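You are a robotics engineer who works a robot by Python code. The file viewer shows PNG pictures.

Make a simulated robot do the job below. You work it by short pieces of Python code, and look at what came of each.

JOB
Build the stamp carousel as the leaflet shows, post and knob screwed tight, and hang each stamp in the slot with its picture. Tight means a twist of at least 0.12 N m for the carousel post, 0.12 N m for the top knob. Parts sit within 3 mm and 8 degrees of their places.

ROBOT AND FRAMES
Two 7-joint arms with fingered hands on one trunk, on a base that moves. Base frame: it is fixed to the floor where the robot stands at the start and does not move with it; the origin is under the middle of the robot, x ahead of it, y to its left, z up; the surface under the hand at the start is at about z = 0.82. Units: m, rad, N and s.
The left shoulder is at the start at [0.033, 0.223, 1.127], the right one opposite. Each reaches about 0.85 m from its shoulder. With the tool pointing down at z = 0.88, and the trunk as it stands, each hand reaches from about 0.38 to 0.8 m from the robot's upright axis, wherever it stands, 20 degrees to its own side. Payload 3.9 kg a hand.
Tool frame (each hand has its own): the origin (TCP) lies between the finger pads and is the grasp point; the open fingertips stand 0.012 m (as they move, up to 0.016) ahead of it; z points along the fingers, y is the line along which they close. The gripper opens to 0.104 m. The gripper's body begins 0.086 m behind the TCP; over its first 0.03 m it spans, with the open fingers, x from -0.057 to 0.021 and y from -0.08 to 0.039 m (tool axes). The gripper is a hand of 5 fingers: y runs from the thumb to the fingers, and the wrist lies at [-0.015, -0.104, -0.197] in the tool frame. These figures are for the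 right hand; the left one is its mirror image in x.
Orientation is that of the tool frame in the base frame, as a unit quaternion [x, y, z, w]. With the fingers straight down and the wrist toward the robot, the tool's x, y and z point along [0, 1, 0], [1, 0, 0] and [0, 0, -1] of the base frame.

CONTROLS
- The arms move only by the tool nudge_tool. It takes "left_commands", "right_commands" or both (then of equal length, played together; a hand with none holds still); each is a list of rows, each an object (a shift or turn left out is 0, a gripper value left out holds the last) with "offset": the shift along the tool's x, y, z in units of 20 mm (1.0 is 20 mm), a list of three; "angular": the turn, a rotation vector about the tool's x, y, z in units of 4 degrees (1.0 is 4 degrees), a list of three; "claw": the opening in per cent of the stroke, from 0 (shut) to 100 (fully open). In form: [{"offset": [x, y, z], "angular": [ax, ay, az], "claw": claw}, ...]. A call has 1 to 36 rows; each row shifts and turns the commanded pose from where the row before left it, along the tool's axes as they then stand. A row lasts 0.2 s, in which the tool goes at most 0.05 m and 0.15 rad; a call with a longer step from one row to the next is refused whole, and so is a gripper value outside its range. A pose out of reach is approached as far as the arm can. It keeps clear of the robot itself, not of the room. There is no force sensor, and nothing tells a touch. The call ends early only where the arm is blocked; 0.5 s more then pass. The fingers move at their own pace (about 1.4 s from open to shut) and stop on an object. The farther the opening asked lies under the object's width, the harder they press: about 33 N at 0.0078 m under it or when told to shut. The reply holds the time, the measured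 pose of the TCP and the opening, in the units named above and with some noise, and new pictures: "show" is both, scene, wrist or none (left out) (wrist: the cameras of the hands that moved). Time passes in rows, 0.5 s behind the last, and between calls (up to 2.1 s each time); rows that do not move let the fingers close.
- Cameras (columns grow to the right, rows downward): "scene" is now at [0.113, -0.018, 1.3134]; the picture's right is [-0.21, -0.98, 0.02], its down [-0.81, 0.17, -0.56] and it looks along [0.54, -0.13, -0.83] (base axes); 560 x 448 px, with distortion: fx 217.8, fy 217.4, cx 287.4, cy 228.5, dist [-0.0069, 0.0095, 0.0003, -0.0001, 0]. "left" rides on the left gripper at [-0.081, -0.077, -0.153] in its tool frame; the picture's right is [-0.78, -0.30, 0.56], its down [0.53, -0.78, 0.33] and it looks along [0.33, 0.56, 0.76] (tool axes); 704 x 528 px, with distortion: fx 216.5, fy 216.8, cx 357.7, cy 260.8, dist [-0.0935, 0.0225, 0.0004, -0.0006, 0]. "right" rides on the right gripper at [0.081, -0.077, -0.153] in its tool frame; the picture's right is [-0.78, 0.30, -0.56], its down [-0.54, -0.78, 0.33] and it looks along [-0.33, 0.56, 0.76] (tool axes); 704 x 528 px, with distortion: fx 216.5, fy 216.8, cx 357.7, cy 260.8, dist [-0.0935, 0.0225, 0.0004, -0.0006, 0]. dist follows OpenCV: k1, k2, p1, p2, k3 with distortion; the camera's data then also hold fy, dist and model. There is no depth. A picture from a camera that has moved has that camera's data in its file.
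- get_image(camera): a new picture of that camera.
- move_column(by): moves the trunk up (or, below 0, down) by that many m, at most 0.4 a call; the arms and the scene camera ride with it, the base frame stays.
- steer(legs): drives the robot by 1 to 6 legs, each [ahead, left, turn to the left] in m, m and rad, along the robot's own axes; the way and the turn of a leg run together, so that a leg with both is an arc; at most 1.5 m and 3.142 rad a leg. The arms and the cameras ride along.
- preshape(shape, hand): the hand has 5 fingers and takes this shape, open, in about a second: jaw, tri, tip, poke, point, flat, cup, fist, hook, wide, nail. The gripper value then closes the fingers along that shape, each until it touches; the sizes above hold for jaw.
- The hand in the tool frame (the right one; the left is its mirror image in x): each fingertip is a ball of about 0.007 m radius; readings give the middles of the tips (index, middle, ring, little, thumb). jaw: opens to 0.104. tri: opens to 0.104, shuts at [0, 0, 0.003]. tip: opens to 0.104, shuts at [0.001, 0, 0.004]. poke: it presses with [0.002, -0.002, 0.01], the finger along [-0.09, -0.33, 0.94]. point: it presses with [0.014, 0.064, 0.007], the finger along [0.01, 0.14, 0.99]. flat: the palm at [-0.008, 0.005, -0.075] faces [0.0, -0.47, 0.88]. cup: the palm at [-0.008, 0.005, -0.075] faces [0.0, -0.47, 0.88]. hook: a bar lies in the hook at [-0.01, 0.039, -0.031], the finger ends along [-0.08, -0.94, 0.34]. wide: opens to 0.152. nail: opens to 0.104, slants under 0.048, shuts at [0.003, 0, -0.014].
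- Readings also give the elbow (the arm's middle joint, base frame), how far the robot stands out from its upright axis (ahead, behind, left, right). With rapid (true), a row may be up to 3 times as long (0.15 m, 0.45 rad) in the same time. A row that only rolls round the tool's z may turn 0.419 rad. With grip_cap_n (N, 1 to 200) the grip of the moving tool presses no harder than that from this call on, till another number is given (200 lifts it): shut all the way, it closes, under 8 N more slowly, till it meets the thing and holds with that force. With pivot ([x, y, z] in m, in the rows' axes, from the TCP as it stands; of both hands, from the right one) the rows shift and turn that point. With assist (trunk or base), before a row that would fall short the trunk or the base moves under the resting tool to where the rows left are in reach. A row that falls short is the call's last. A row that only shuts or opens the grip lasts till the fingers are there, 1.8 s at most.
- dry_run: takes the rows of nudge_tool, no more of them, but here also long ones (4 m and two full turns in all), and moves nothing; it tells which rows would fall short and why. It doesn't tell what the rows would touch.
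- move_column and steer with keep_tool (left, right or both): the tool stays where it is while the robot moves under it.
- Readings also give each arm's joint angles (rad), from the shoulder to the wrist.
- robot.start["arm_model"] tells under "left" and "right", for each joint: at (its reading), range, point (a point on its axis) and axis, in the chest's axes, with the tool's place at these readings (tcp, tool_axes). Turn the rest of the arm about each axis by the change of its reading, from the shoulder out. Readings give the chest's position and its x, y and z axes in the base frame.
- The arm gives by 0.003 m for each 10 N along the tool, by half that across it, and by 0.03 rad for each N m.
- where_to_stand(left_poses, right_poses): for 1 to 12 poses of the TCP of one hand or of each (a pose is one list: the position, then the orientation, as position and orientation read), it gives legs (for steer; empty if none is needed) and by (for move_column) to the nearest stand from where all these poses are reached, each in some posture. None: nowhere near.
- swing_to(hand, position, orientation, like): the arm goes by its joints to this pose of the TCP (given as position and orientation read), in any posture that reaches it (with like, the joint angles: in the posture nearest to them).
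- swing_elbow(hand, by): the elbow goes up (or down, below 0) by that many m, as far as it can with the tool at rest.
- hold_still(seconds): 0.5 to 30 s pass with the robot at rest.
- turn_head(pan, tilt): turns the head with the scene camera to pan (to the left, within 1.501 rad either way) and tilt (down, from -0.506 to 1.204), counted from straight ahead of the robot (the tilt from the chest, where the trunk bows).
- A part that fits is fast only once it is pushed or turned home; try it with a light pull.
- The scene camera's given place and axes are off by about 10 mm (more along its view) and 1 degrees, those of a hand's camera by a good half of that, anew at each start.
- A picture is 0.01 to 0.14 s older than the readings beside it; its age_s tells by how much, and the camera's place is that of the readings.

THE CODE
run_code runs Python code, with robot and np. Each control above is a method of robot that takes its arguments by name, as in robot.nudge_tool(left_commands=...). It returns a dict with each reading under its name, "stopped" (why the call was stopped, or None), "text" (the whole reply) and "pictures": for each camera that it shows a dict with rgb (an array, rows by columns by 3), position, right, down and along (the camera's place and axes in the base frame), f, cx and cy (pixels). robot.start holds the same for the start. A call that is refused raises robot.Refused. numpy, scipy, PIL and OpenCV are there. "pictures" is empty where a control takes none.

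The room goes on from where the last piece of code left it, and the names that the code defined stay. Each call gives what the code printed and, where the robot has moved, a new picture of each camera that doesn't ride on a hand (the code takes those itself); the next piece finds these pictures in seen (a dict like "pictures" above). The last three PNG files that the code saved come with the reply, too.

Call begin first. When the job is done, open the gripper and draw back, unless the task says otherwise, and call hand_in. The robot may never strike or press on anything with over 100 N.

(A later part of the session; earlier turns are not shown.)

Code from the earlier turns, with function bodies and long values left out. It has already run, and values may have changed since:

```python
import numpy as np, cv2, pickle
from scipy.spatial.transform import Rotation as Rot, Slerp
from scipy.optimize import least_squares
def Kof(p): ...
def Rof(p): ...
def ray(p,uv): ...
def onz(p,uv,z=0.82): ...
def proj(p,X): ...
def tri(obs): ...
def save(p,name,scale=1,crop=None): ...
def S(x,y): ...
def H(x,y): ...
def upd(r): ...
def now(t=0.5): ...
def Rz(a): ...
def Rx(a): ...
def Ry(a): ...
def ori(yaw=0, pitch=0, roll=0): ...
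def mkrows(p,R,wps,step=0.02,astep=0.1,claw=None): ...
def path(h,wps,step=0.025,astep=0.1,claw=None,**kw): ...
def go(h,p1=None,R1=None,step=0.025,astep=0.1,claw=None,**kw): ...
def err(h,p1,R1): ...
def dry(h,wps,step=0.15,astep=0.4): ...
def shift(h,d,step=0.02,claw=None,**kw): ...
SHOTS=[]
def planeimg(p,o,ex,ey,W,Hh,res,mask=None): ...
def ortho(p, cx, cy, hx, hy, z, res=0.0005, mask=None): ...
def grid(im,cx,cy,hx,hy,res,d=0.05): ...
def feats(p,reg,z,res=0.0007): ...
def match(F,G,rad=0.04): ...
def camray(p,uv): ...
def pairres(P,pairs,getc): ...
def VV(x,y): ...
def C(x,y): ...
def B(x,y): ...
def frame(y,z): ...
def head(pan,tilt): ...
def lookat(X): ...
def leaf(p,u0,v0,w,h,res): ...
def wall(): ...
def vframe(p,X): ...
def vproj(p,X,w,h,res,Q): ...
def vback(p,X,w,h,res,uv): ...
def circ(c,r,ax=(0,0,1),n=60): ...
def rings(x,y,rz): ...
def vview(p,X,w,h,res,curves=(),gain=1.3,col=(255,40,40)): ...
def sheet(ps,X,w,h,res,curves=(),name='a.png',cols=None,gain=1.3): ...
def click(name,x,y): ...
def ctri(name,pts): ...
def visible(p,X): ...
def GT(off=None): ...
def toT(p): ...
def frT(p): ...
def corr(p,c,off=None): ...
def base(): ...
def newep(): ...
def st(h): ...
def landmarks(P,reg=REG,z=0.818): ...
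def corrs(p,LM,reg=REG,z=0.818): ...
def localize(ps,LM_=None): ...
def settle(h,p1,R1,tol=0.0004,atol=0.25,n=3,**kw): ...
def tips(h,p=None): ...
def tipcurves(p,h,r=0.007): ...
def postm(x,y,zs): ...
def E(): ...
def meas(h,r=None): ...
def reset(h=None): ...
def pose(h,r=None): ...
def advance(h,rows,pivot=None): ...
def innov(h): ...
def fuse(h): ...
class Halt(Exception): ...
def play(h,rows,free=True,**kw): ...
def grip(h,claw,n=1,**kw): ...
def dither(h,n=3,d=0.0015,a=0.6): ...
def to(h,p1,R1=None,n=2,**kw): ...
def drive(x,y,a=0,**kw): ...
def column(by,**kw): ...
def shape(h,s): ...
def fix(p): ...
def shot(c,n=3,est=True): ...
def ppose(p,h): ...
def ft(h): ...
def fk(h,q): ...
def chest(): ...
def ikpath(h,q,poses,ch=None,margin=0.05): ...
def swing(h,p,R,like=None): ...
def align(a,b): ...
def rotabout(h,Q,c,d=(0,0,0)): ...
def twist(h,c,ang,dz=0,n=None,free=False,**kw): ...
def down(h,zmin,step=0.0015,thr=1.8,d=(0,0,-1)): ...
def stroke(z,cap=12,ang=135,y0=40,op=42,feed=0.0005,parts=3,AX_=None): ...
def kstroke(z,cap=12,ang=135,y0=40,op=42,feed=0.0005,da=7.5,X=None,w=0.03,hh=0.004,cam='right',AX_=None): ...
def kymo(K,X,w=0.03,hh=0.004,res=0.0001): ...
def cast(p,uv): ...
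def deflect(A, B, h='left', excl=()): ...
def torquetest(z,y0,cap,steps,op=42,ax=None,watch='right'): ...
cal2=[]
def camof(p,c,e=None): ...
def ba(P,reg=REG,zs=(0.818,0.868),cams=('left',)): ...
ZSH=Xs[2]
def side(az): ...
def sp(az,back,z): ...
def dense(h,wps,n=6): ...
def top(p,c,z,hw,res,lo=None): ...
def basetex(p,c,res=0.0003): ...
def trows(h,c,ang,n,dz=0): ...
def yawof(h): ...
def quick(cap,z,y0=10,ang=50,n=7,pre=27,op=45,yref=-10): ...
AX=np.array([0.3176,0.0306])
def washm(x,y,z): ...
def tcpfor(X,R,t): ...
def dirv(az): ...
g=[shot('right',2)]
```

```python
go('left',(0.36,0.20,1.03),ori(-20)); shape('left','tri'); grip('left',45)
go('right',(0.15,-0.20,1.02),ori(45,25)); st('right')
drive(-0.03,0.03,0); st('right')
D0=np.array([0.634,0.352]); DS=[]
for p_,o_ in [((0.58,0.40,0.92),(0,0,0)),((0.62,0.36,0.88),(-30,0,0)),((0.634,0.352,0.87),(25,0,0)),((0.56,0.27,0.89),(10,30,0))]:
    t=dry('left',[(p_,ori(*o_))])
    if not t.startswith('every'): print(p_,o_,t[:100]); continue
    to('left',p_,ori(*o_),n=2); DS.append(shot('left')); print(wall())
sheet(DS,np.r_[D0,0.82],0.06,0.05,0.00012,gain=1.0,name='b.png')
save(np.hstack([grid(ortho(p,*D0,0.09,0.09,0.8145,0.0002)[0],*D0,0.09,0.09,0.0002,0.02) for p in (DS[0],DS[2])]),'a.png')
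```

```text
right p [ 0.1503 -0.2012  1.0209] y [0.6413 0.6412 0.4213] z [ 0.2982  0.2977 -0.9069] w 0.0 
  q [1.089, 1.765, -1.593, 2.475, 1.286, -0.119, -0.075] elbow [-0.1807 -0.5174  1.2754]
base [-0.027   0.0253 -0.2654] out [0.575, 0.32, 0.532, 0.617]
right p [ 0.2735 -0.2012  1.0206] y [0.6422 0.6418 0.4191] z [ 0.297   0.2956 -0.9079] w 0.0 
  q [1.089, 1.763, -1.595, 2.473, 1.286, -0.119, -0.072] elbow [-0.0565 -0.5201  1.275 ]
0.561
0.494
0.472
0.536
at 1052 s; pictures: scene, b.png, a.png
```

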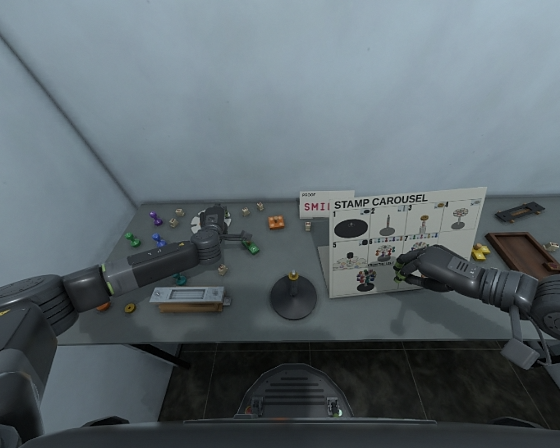

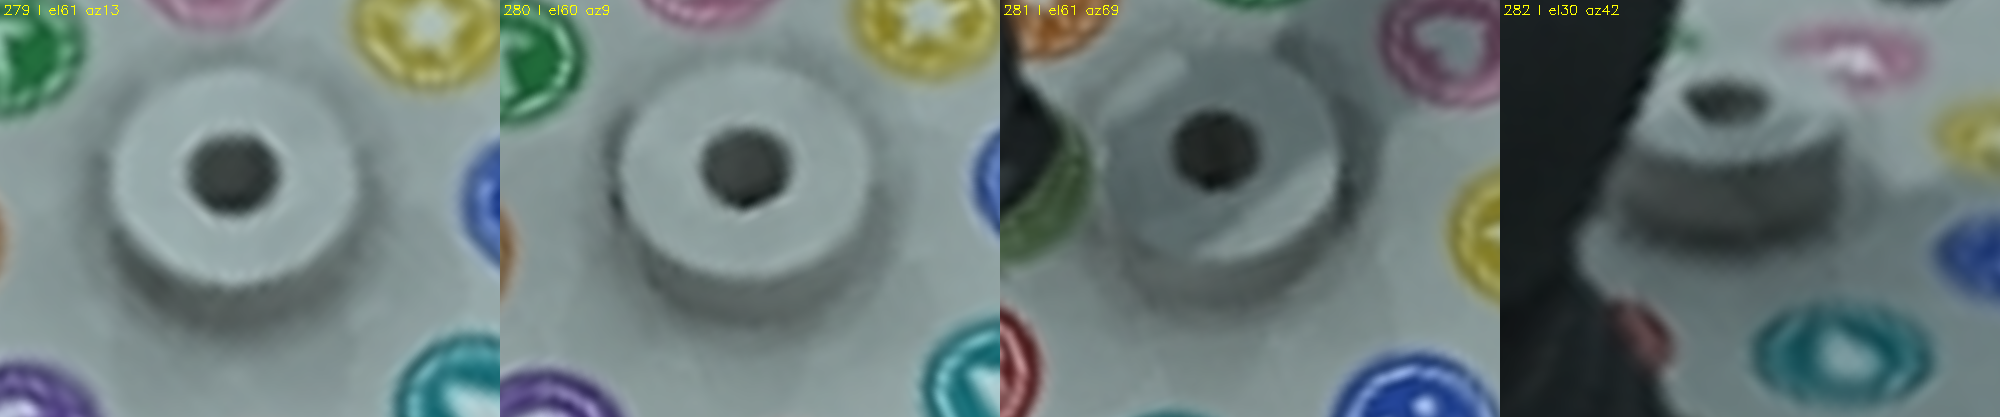

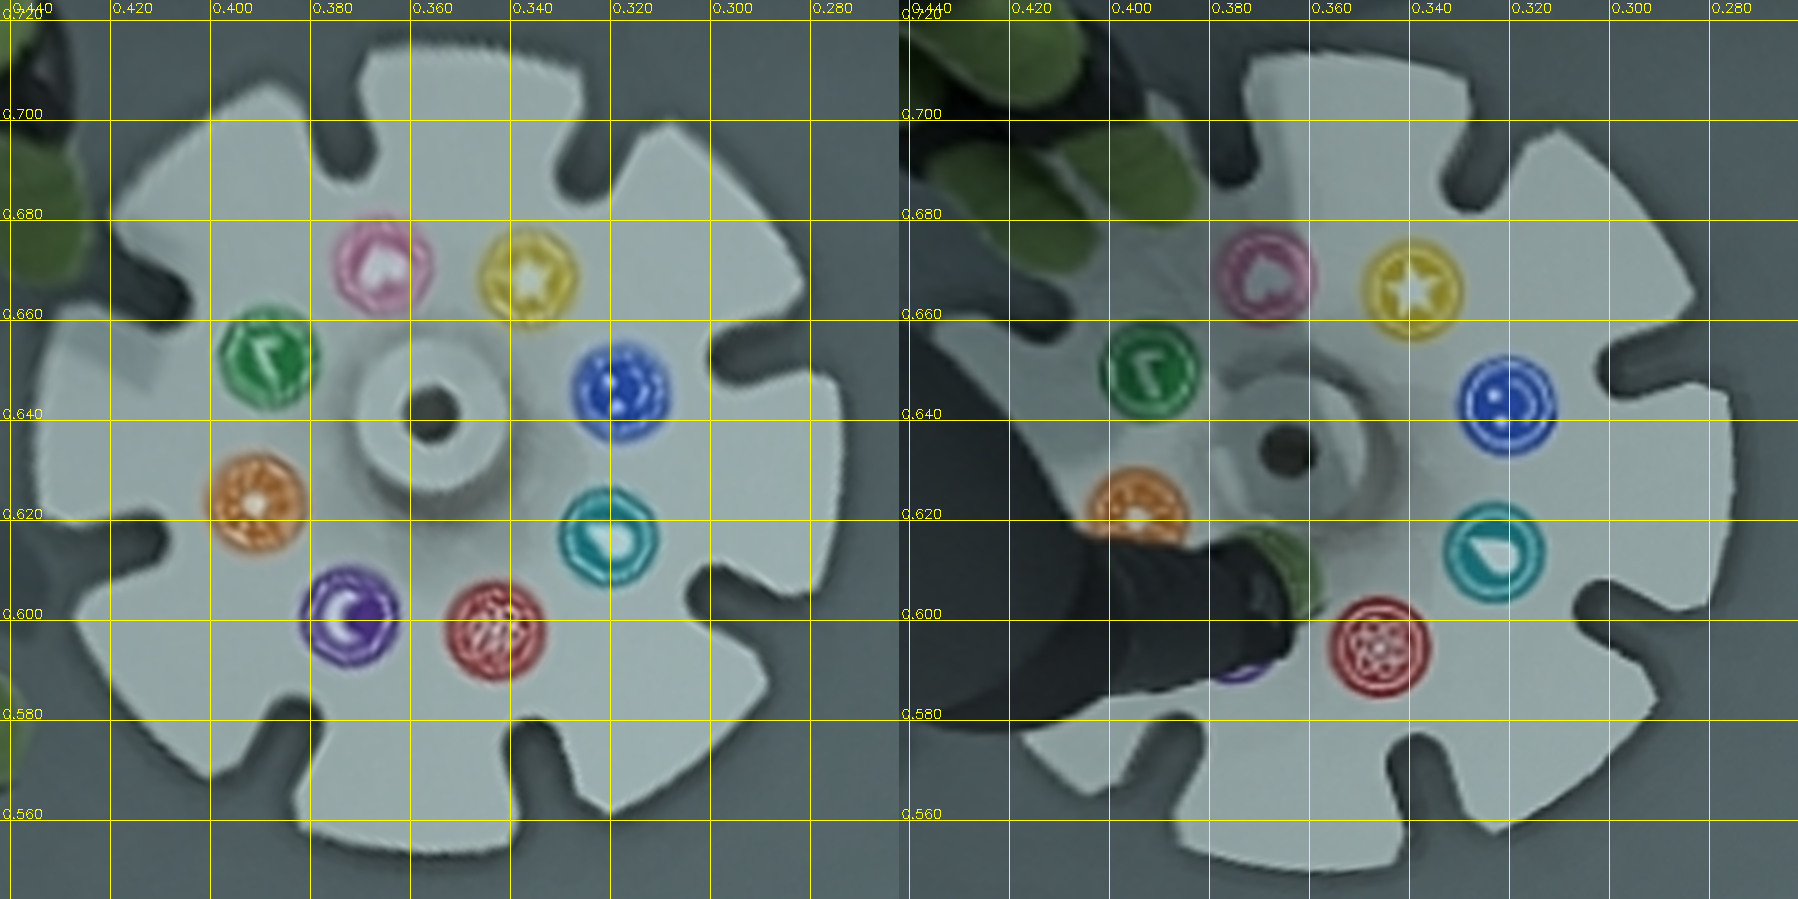

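```python
lib10=r'''
from scipy import ndimage as ndi
NAMES=['teal','red','purple','orange','green','pink','yellow','blue']   # clockwise from above
HUE={'teal':(175,200),'red':(345,372),'purple':(250,290),'orange':(14,38),'green':(120,165),'pink':(300,340),'yellow':(42,70),'blue':(215,245)}
def huemask(im,name,smin=0.25):
    im=im.astype(np.float32)/np.array([0.93,1.0,1.0],np.float32)/255
    hsv=cv2.cvtColor(np.clip(im,0,1),cv2.COLOR_RGB2HSV); h,s,v=hsv[...,0],hsv[...,1],hsv[...,2]; lo,hi=HUE[name]
    return (((h-lo)%360)<=hi-lo)&(s>smin)&(v>0.08)
def marks(p,c,z,show=None):
    res=0.0002; hw=0.056; im,m,uv=ortho(p,c[0],c[1],hw,hw,z,res); out={}
    for n in NAMES:
        k=huemask(im,n,0.17 if n=='pink' else 0.27); k=ndi.binary_fill_holes(ndi.binary_closing(k,iterations=4)); k=ndi.binary_opening(k,iterations=8)
        lab,N=ndi.label(k)
        for i in range(1,N+1):
            kk=(lab==i); cs=cv2.findContours(kk.astype(np.uint8),cv2.RETR_EXTERNAL,cv2.CHAIN_APPROX_NONE)[0][0][:,0].astype(float)
            cc=np.array(ndi.center_of_mass(kk))[::-1]; r=np.linalg.norm(cs-cc,axis=1)*res
            d=np.linalg.norm(cc*res-hw)
            if 0.0088<r.mean()<0.0115 and r.std()<0.0005 and 0.025<d<0.05:
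                out[n]=proj(p,(c[0]+hw-cc[1]*res,c[1]+hw-cc[0]*res,z))
    return out
def fitdisc(ps,c,z,free=(0,1,2,3),rm=0.0385,tilt=False):
    M=[marks(p,c,z) for p in ps]
    angs=[np.arctan2(*(onz(p,uv,z)[:2]-c[:2])[::-1])+np.radians(45*NAMES.index(n)) for p,m in zip(ps,M) for n,uv in m.items()]
    x0=np.array([c[0],c[1],z,np.angle(np.sum(np.exp(1j*np.array(angs)))),rm,0,0.]); free=list(free)
    def res(y):
        x=x0.copy(); x[free]=y; Q=Rot.from_rotvec([x[5],x[6],0]).as_matrix(); o=[]
        for p,m in zip(ps,M):
            for n,uv in m.items():
                a=x[3]-np.radians(45*NAMES.index(n)); o+=list(proj(p,x[:3]+Q@np.array([x[4]*np.cos(a),x[4]*np.sin(a),0]))-uv)
        return np.array(o)
    s=least_squares(res,x0[free],loss='soft_l1',f_scale=0.3,x_scale=0.001); x=x0.copy(); x[free]=s.x
    print('disc',x[:3],'teal az %.2f'%np.degrees(x[3]),'rm %.4f'%x[4],'tilt',np.degrees(x[5:]).round(1),[''.join(k[:2] for k in m) for m in M],'rms %.2f'%np.sqrt(np.mean(s.fun**2)))
    return x
'''
open('lib10.py','w').write(lib10); exec(lib10)
D=fitdisc(DS[:3],D0,0.818,free=(0,1,2,3,4))
for p in DS[:3]: fitdisc([p],D[:2],D[2],rm=D[4])
print('hub',ctri('b.png',[(233,174),(745,168),(1215,150),(1727,102)]))
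def slotm(x,y,z,az,r0=0.060,w=0.0058):
    C=[circ((x,y,z),0.080,n=200)]
    for k in range(8):
        e=dirv(az-45*k); t=dirv(az-45*k+90); c=np.array([x,y,z])
        C.append(np.array([c+e*r0+w*(np.cos(a)*t-np.sin(a)*e) for a in np.linspace(0,np.pi,16)]))
        for s in (1,-1): C.append(np.array([c+e*r+s*w*t for r in np.linspace(r0,0.08,16)]))
    return C
sheet([DS[1]],D[:3],0.17,0.15,0.00015,slotm(*D[:3],np.degrees(D[3])),gain=1.0,name='a.png')
ps=[DS[3],SHOTS[56],SHOTS[39],SHOTS[40]]
sheet([p for p in SHOTS[-70:] if p['cam']=='left' and visible(p,(0.46,0.41,0.84)) and np.linalg.norm(p['position']-(0.46,0.41,0.84))<0.27][-4:]+[cal2[8],cal2[7]],(0.46,0.41,0.84),0.06,0.09,0.0002,name='c.png')
```

```text
disc [0.63   0.3526 0.8237] teal az -117.92 rm 0.0371 tilt [0. 0.] ['terepuorgrpiyebl', 'terepugrpiyebl', 'teregrpiyebl'] rms 0.34
disc [0.6303 0.3533 0.8224] teal az -117.83 rm 0.0371 tilt [0. 0.] ['terepuorgrpiyebl'] rms 0.07
disc [0.6302 0.3519 0.8238] teal az -118.03 rm 0.0371 tilt [0. 0.] ['terepugrpiyebl'] rms 0.06
disc [0.63   0.3525 0.8237] teal az -117.91 rm 0.0371 tilt [0. 0.] ['teregrpiyebl'] rms 0.10
hub (array([0.6299, 0.3523, 0.8359]), [0.59, 0.4, 0.07, 0.23])
at 1052 s; pictures: a.png, c.png
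```

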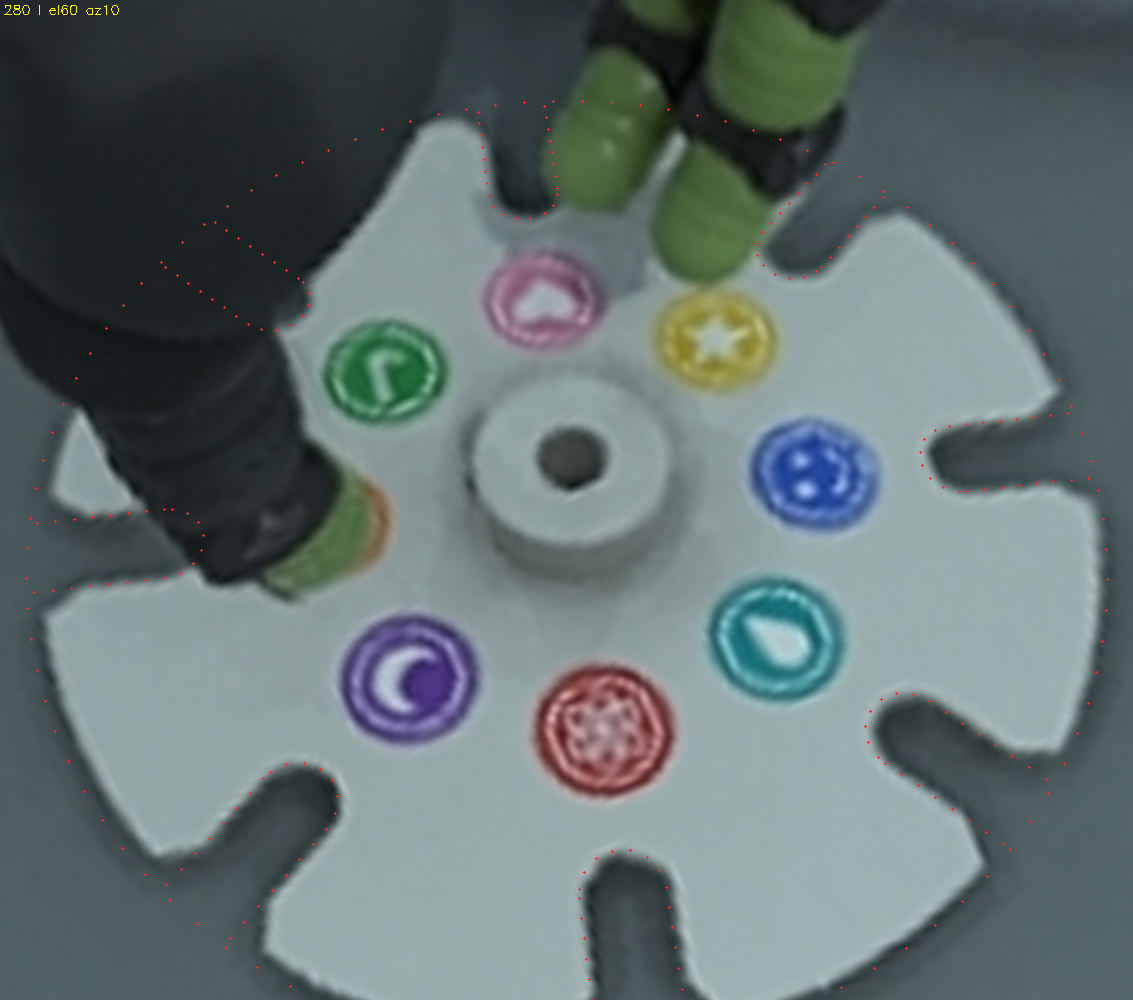

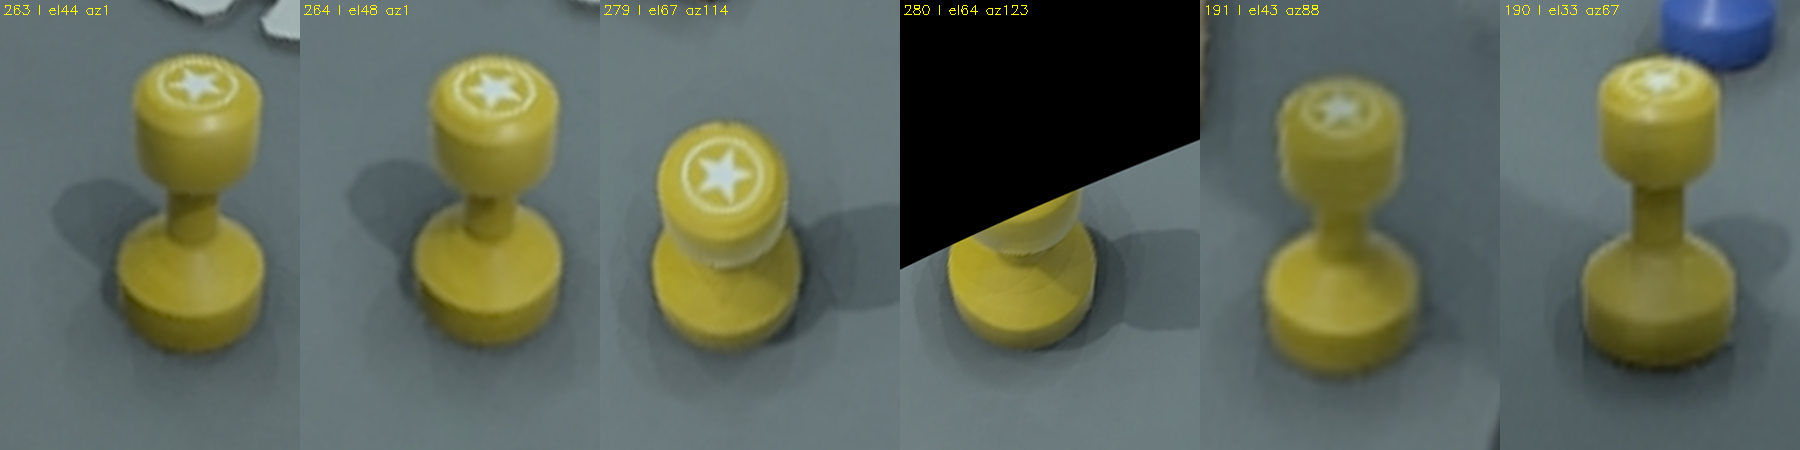

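```python
DC=np.array([0.6300,0.3525]); Rg=ori(28)
go('left',np.r_[DC,0.88],Rg,claw=42); to('left',np.r_[DC,0.848],Rg,n=2,step=0.01)
a=shot('left'); x=fitdisc([a],DC,0.8237,free=(0,1,3),rm=0.0371); DC=x[:2].copy()
go('left',np.r_[DC,0.848]+Rg[:,1]*0.0003,Rg,free=False)
down('left',0.8372,step=0.002,thr=1.8); ft('left')
grip('left',0,grip_cap_n=8); now(); ft('left'); g=[shot('left')]
shift('left',(0,0,0.02),step=0.005,free=False); ft('left'); g.append(shot('left'))
x=fitdisc([g[-1]],DC,0.8437,free=(0,1,2,3,5,6),rm=0.0371)
sheet(g,np.r_[DC,0.84],0.17,0.15,0.0002,gain=1.1,name='a.png')
```

```text
disc [0.63   0.3521 0.8237] teal az -117.96 rm 0.0371 tilt [0. 0.] ['teyebl'] rms 0.08
0.846 [-0.2  0.4 -0.3] | 0.844 [-0.4 -1.5 -0.3] | 0.842 [ 1.1 -0.9 -0.9] | 0.84 [-0.7 -0.3 -1.3] | 0.838 [-0.8 -0.   0.2] | 0.8372 [-0.5 -1.5  0.4] | 
0.0442 [[-9.0, 29.0, 4.2], [8.9, 28.8, 4.6], [-0.1, -29.2, 2.6]] (array([-0.5, -1.5,  0.4]), array([0.  , 0.  , 0.05]))
0.0206 [[-8.9, 16.1, 3.0], [9.1, 16.0, 3.3], [-0.4, -19.0, 3.0]] (array([-0.6, -1.3,  0.2]), array([0.  , 0.  , 0.05]))
0.0201 [[-8.9, 16.1, 3.0], [9.1, 16.0, 3.3], [-0.4, -19.0, 3.0]] (array([-0. , -0.5,  0.5]), array([0.  , 0.  , 0.05]))
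disc [0.6303 0.3539 0.8413] teal az -119.66 rm 0.0371 tilt [-1.8 -1.5] ['teyebl'] rms 0.00
at 1066 s; pictures: scene, a.png
```

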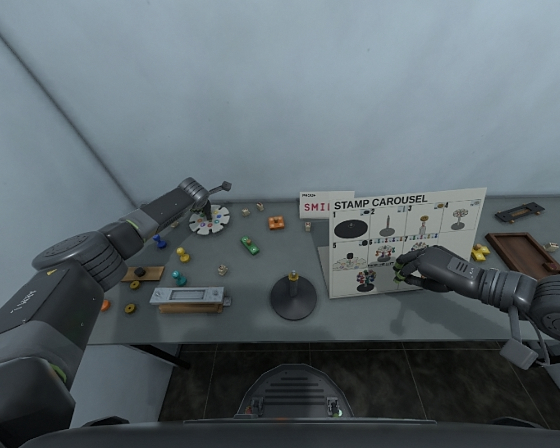

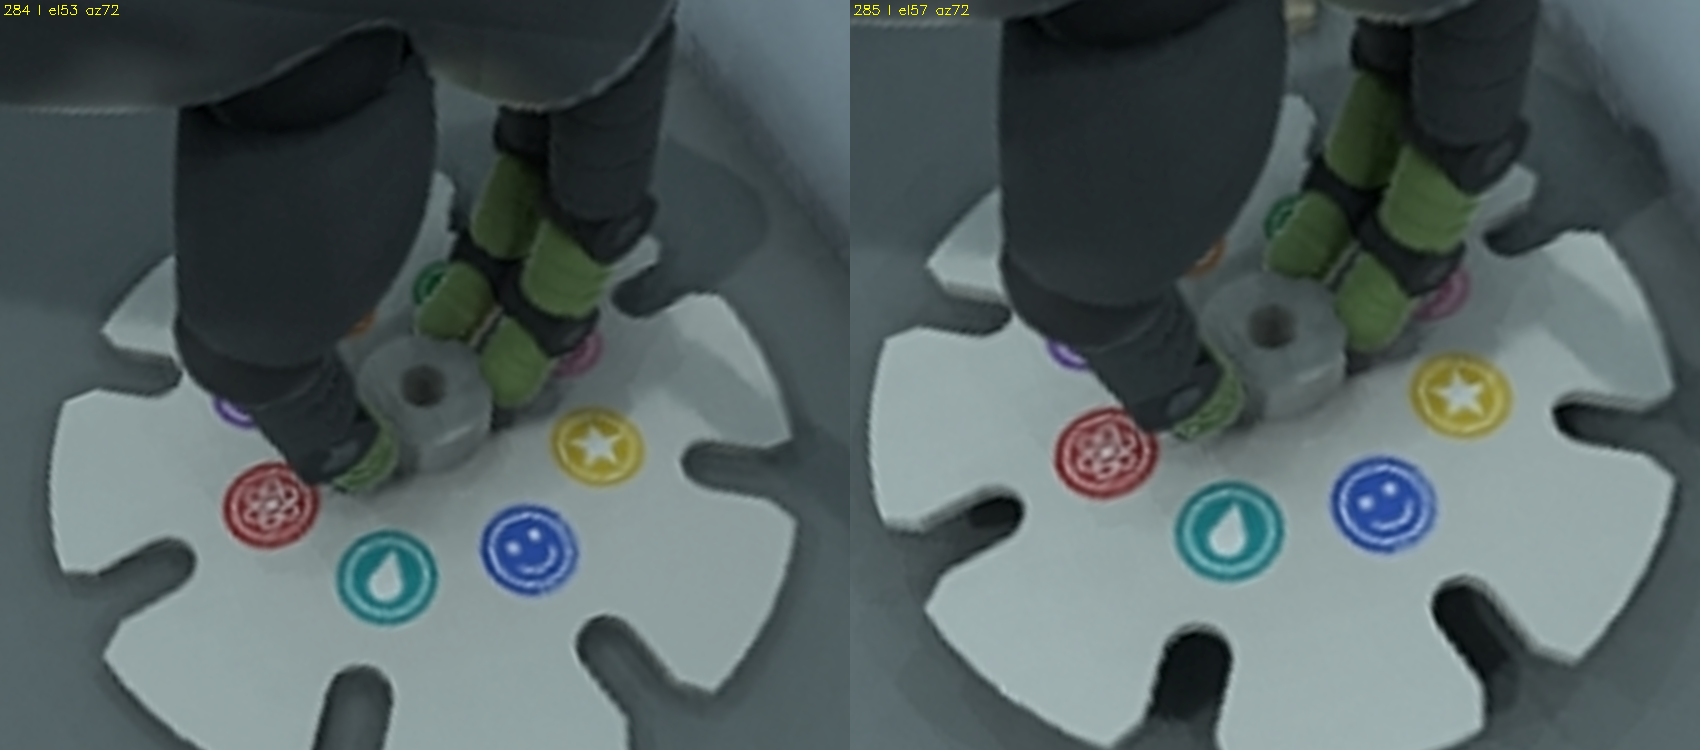

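```python
go('left',np.r_[DC,1.02],Rg,step=0.02)
go('left',(0.50,0.25,1.025),ori(-20),step=0.02,astep=0.07); ft('left')
drive(-0.15,0.03,0)
go('right',(0.22,-0.13,0.93),ori(45,25)); to('right',(0.25,-0.10,0.865),ori(45,25),n=2)
RD_=ori(-77)
to('left',np.r_[AX,1.012],RD_,n=2,step=0.02,astep=0.07); ft('left')
a=shot('left'); b=shot('right')
x=fitdisc([a],AX,0.9985,free=(0,1,2,3,5,6),rm=0.0371); x=fitdisc([a],AX,0.9985,free=(0,1,2,3),rm=0.0371)
save(np.vstack([vview(b,np.r_[AX,0.985],0.2,0.08,0.00012,postm(*AX,ZSH)+rings(*AX,[(0.078,0.9985),(0.078,0.9945)]),1.4)]),'a.png')
sheet([a],np.r_[AX,1.0],0.08,0.08,0.0001,rings(*AX,[(0.0053,1.0107),(0.0145,1.0107)]),gain=1.1,name='b.png')
```

```text
0.0211 [[-8.9, 16.1, 3.0], [7.2, 16.2, 2.8], [-0.6, -19.6, 3.5]] (array([-0.2, -0.1,  0.2]), array([-0.  , -0.05,  0.06]))
base [-0.1505  0.0357 -0.0935] out [0.585, 0.323, 0.551, 0.616]
0.0212 [[-9.0, 16.0, 3.9], [8.5, 16.1, 2.7], [-1.0, -20.5, 2.9]] (array([-1. ,  2.3,  0.3]), array([-0.05, -0.25, -0.15]))
disc [0.3188 0.0301 0.9961] teal az 135.58 rm 0.0371 tilt [-1.6  1.3] ['teyebl'] rms 0.00
disc [0.3183 0.0308 0.9981] teal az 136.20 rm 0.0371 tilt [0. 0.] ['teyebl'] rms 0.09
at 1089 s; pictures: scene, a.png, b.png
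```

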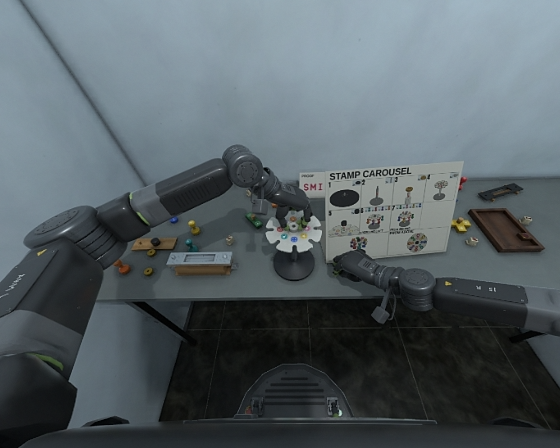

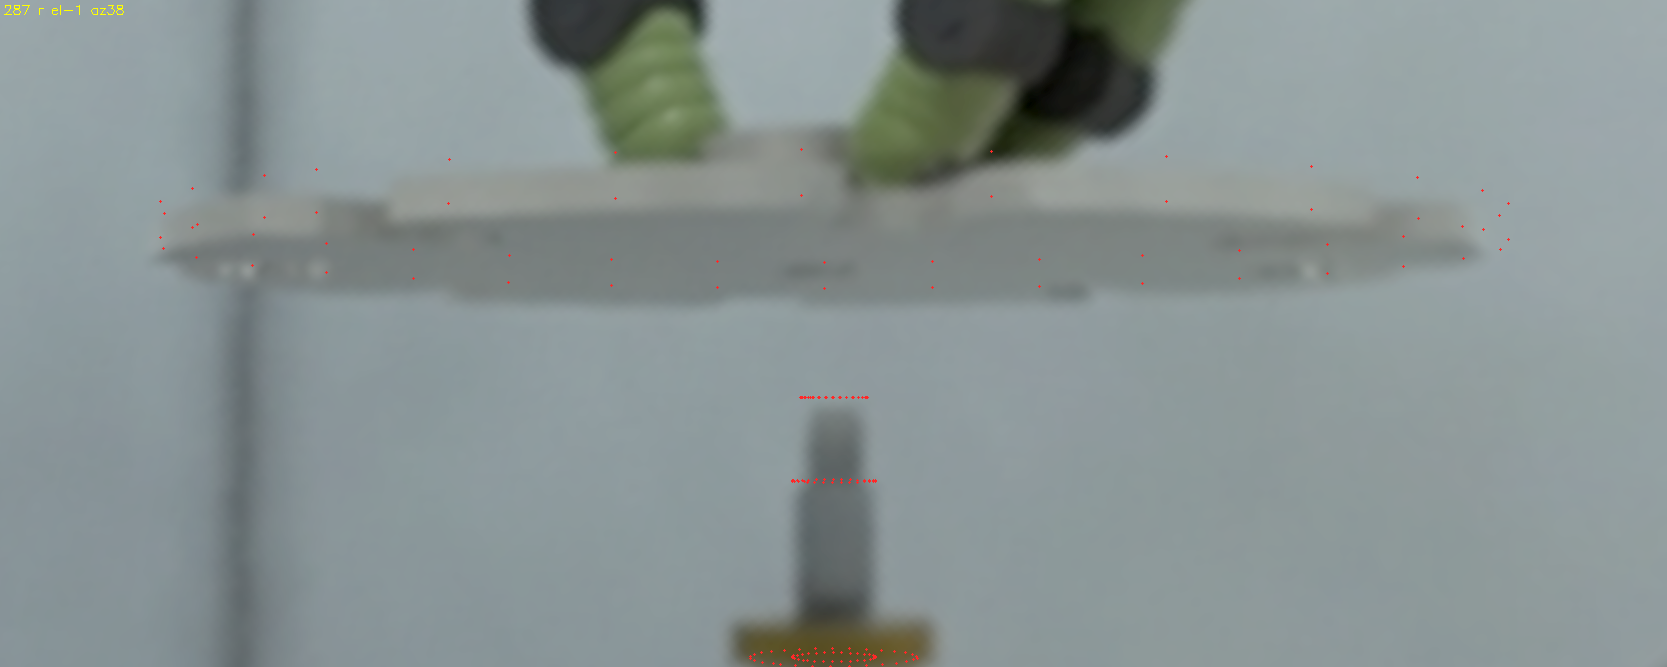

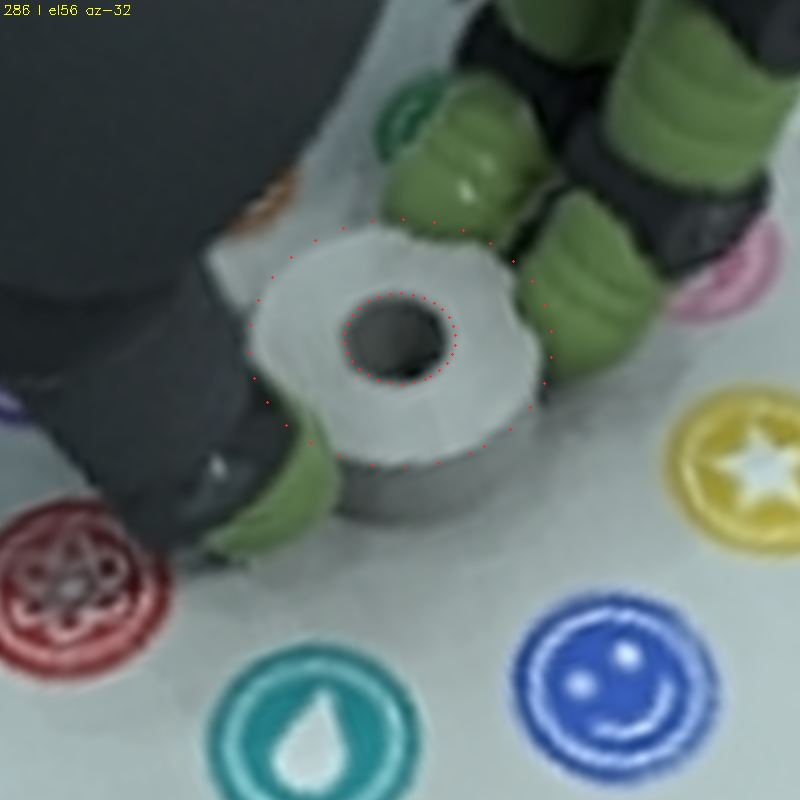

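```python
shift('left',(0.0015,-0.0012,-0.012),step=0.004,free=False)
g=[shot('left',2),shot('right',2)]
down('left',0.990,step=0.002,thr=2.0); g+=[shot('left',2),shot('right',2)]; ft('left')
save(np.vstack([vview(b,np.r_[AX,0.975],0.2,0.05,0.00012,(),1.4) for b in g[1::2]]),'a.png')
sheet(g[::2],np.r_[AX,0.99],0.05,0.05,0.00008,gain=1.5,name='b.png')
```

```text
0.998 [ 1.3 -0.3  0.1] | 0.996 [-0.3  0.  -0.3] | 0.994 [-0.8  1.2 -1.4] | 0.992 [-0.9 -0.1 -0.2] | 0.99 [0.4 0.9 0.3] | 
0.0212 [[-9.0, 16.0, 3.9], [8.5, 16.1, 2.7], [-1.0, -20.5, 2.9]] (array([0.4, 0.9, 0.3]), array([-0.05, -0.25, -0.15]))
at 1093 s; pictures: scene, a.png, b.png
```

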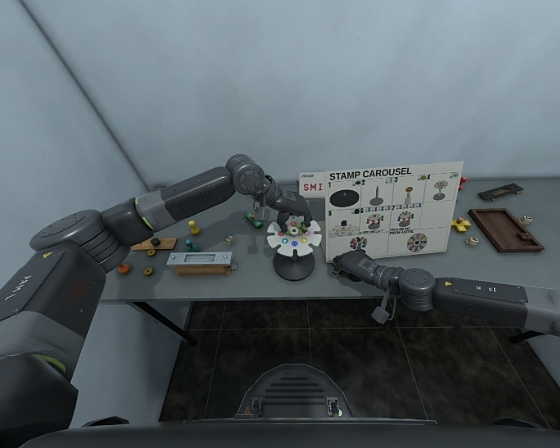

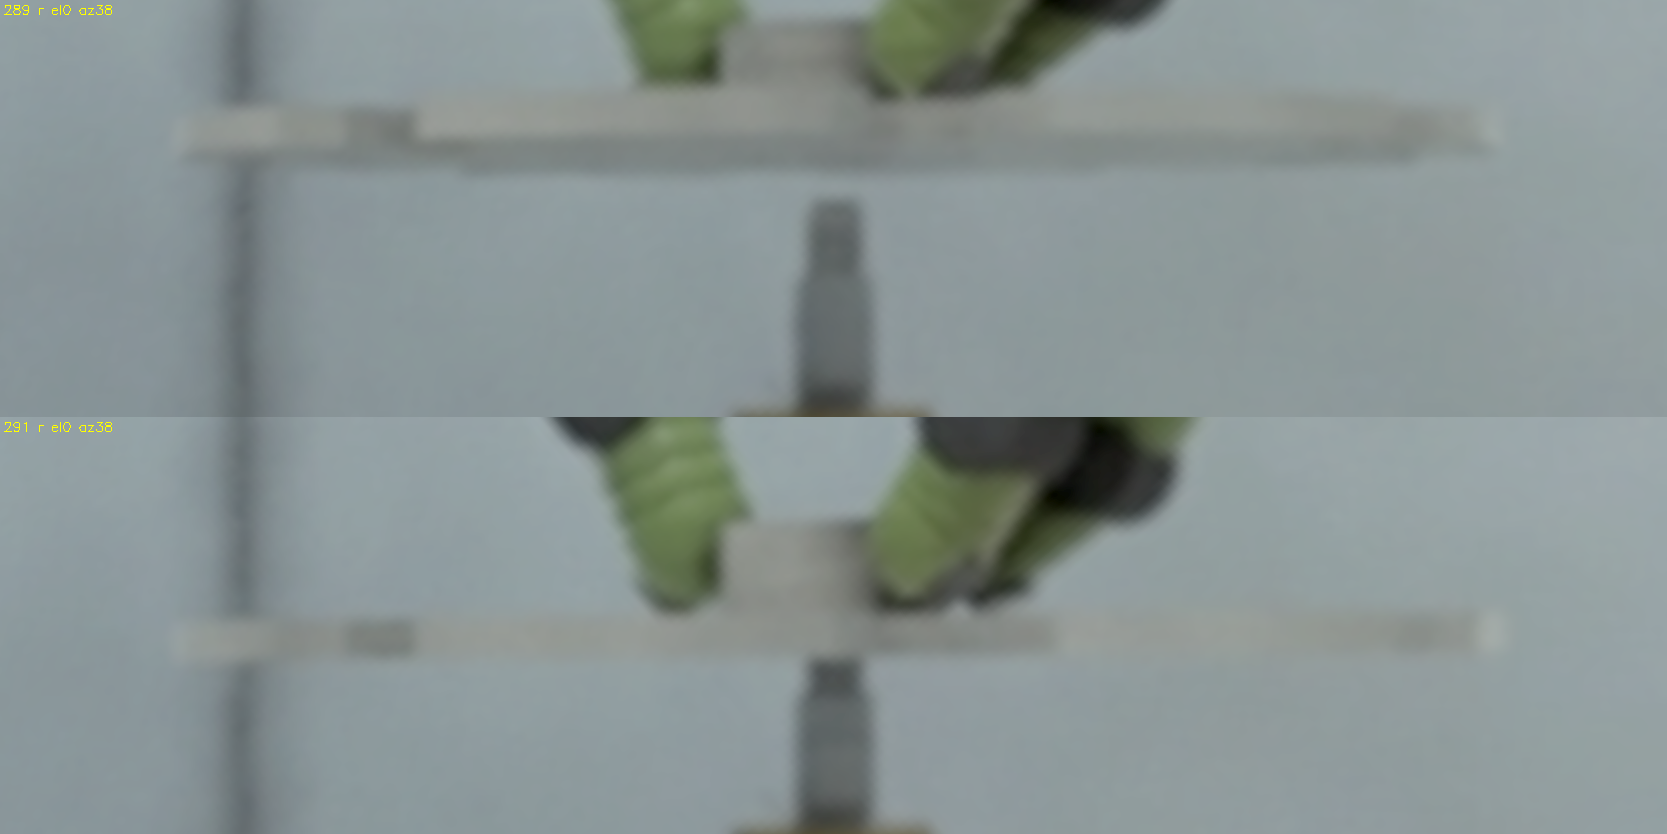

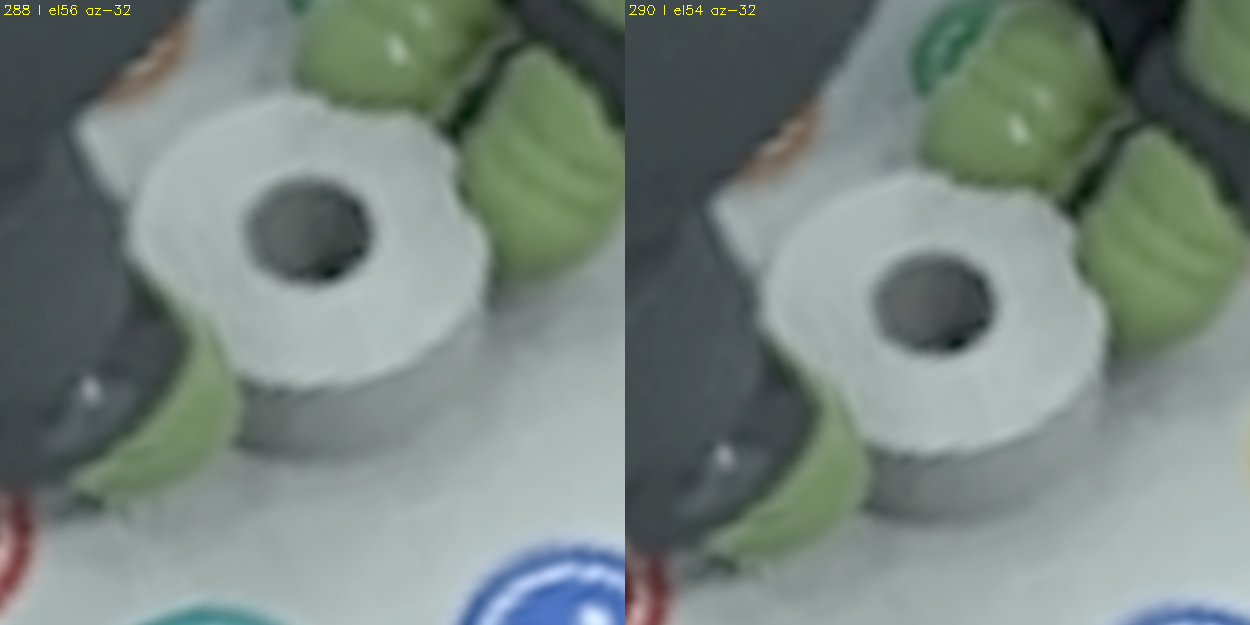

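```python
shift('left',0.0004*dirv(128),free=False)
c=down('left',0.980,step=0.0015,thr=1.8); g=[shot('left',2),shot('right',2)]
if not c: down('left',0.9695,step=0.0015,thr=1.8)
g+=[shot('left',2),shot('right',2)]; ft('left')
save(np.vstack([vview(b,np.r_[AX,0.965],0.2,0.05,0.00012,(),1.4) for b in g[1::2]]),'a.png')
sheet(g[::2],np.r_[AX,0.975],0.05,0.05,0.00008,gain=1.5,name='b.png')
```

```text
0.9885 [-0.3  1.5 -0.2] | 0.987 [-0.6  0.7 -0.2] | 0.9855 [0.  0.9 1.3] | 0.984 [0.1 1.6 0.7] | 0.9825 [1.3 0.2 1.6] | 0.981 [ 0.6  1.3 -0.8] | 0.98 [-0.  -0.7  0.5] | 
0.9785 [-0.9  0.2 -1.1] | 0.977 [-1.   0.5 -0. ] | 0.9755 [-1.  1.  1.] | 0.974 [-0.2 -0.5  0.6] | 0.9725 [ 0.6 -0.4 -0. ] | 0.971 [-0.1 -0.4  0.8] | 0.9695 [-0.5  1.1 -0. ] | 
0.0209 [[-7.9, 15.3, 3.5], [9.2, 14.9, 3.5], [-0.6, -20.2, 3.1]] (array([-0.5,  1.1, -0. ]), array([-0.05, -0.25, -0.15]))
at 1101 s; pictures: scene, a.png, b.png
```

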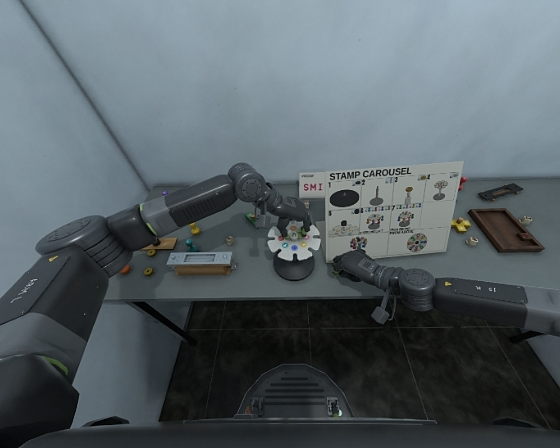

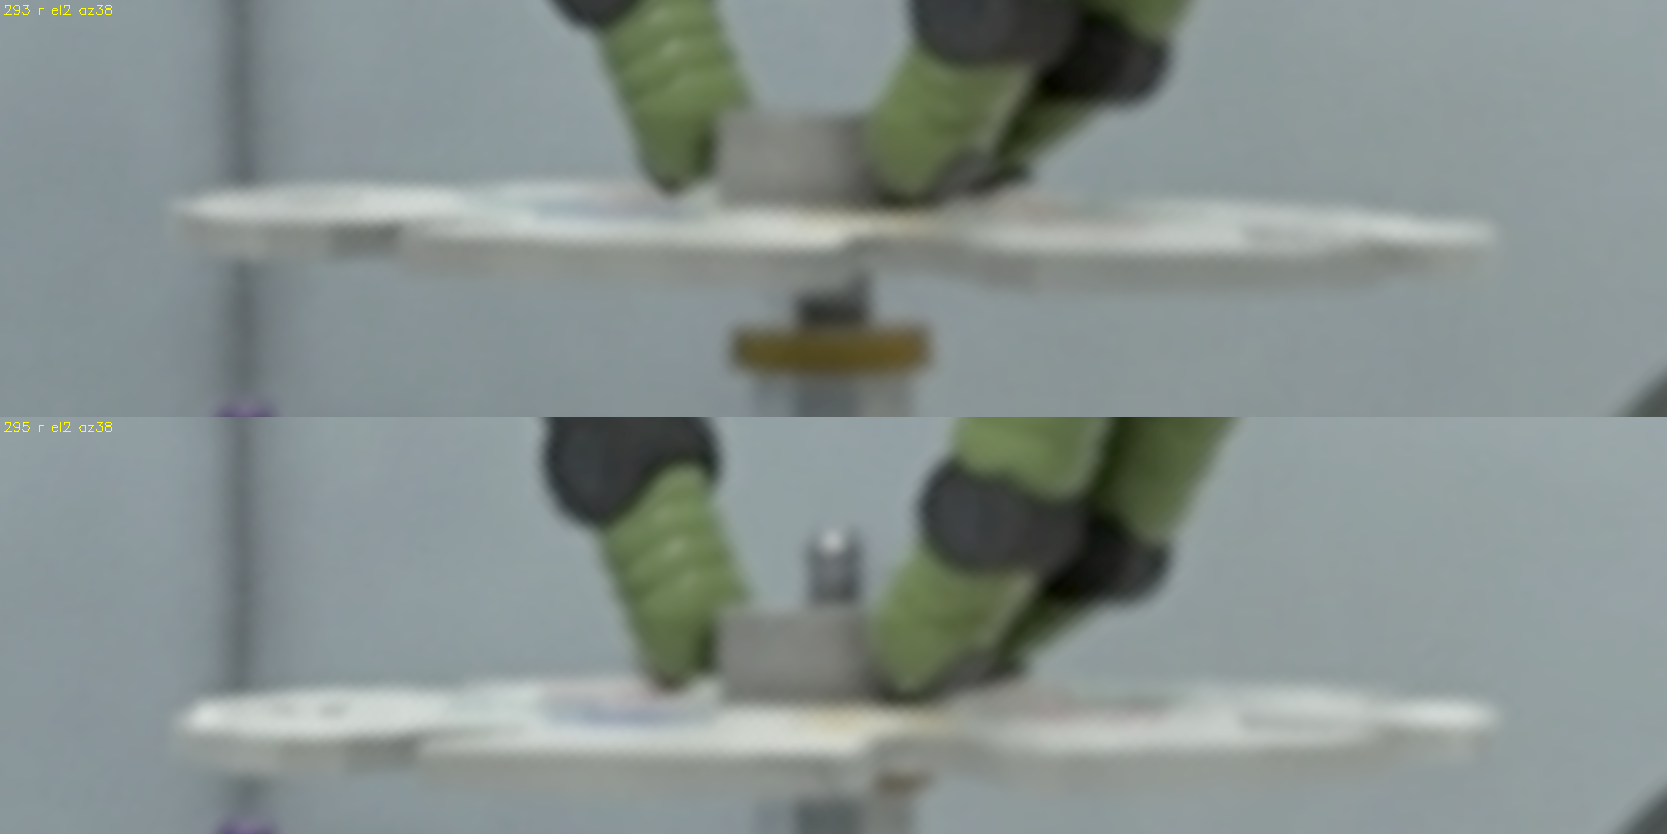

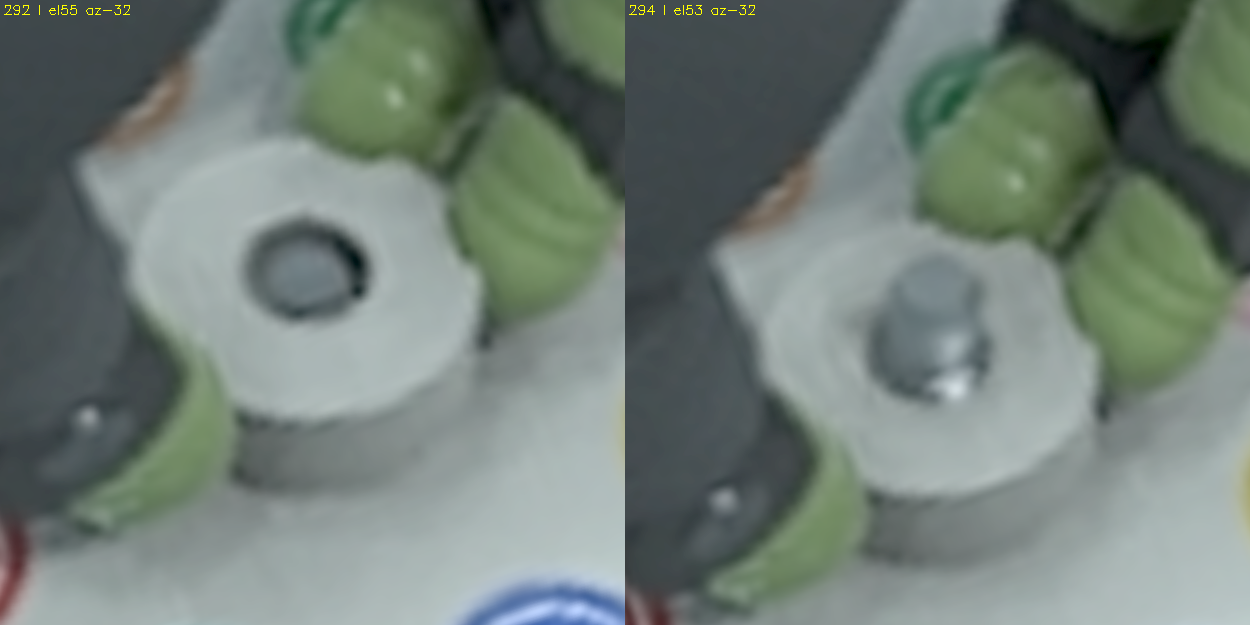

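```python
shift('left',(0,0,-0.001),free=False)
grip('left',45); shift('left',(0,0,0.035),step=0.008); dither('left',2)
a=shot('left'); b=shot('right'); D=fitdisc([a],AX,0.9555,rm=0.0371)
save(vview(b,np.r_[AX,0.96],0.2,0.05,0.00012,postm(*AX,ZSH),1.4),'a.png')
go('left',(0.38,0.30,1.02),ori(-20))
K0=np.array([0.4025,0.530])
to('left',np.r_[K0,0.90],ori(-40),n=2); gl=[shot('left')]; print(wall())
to('left',np.r_[K0,0.885],ori(30),n=2); gl.append(shot('left'))
to('left',np.r_[K0,0.87],ori(0),n=2); gl.append(shot('left')); print(wall())
def knobm(x,y,z,r=0.013): return rings(x,y,[(r,z),(r,z+0.016)])
sheet(gl,np.r_[K0,0.84],0.05,0.05,0.00009,knobm(*K0,0.8275),gain=1.8,name='b.png')
```

```text
disc [0.3191 0.0296 0.9549] teal az 135.74 rm 0.0371 tilt [0. 0.] ['tereorgrpiyebl'] rms 0.07
0.674
0.606
at 1129 s; pictures: scene, a.png, b.png
```

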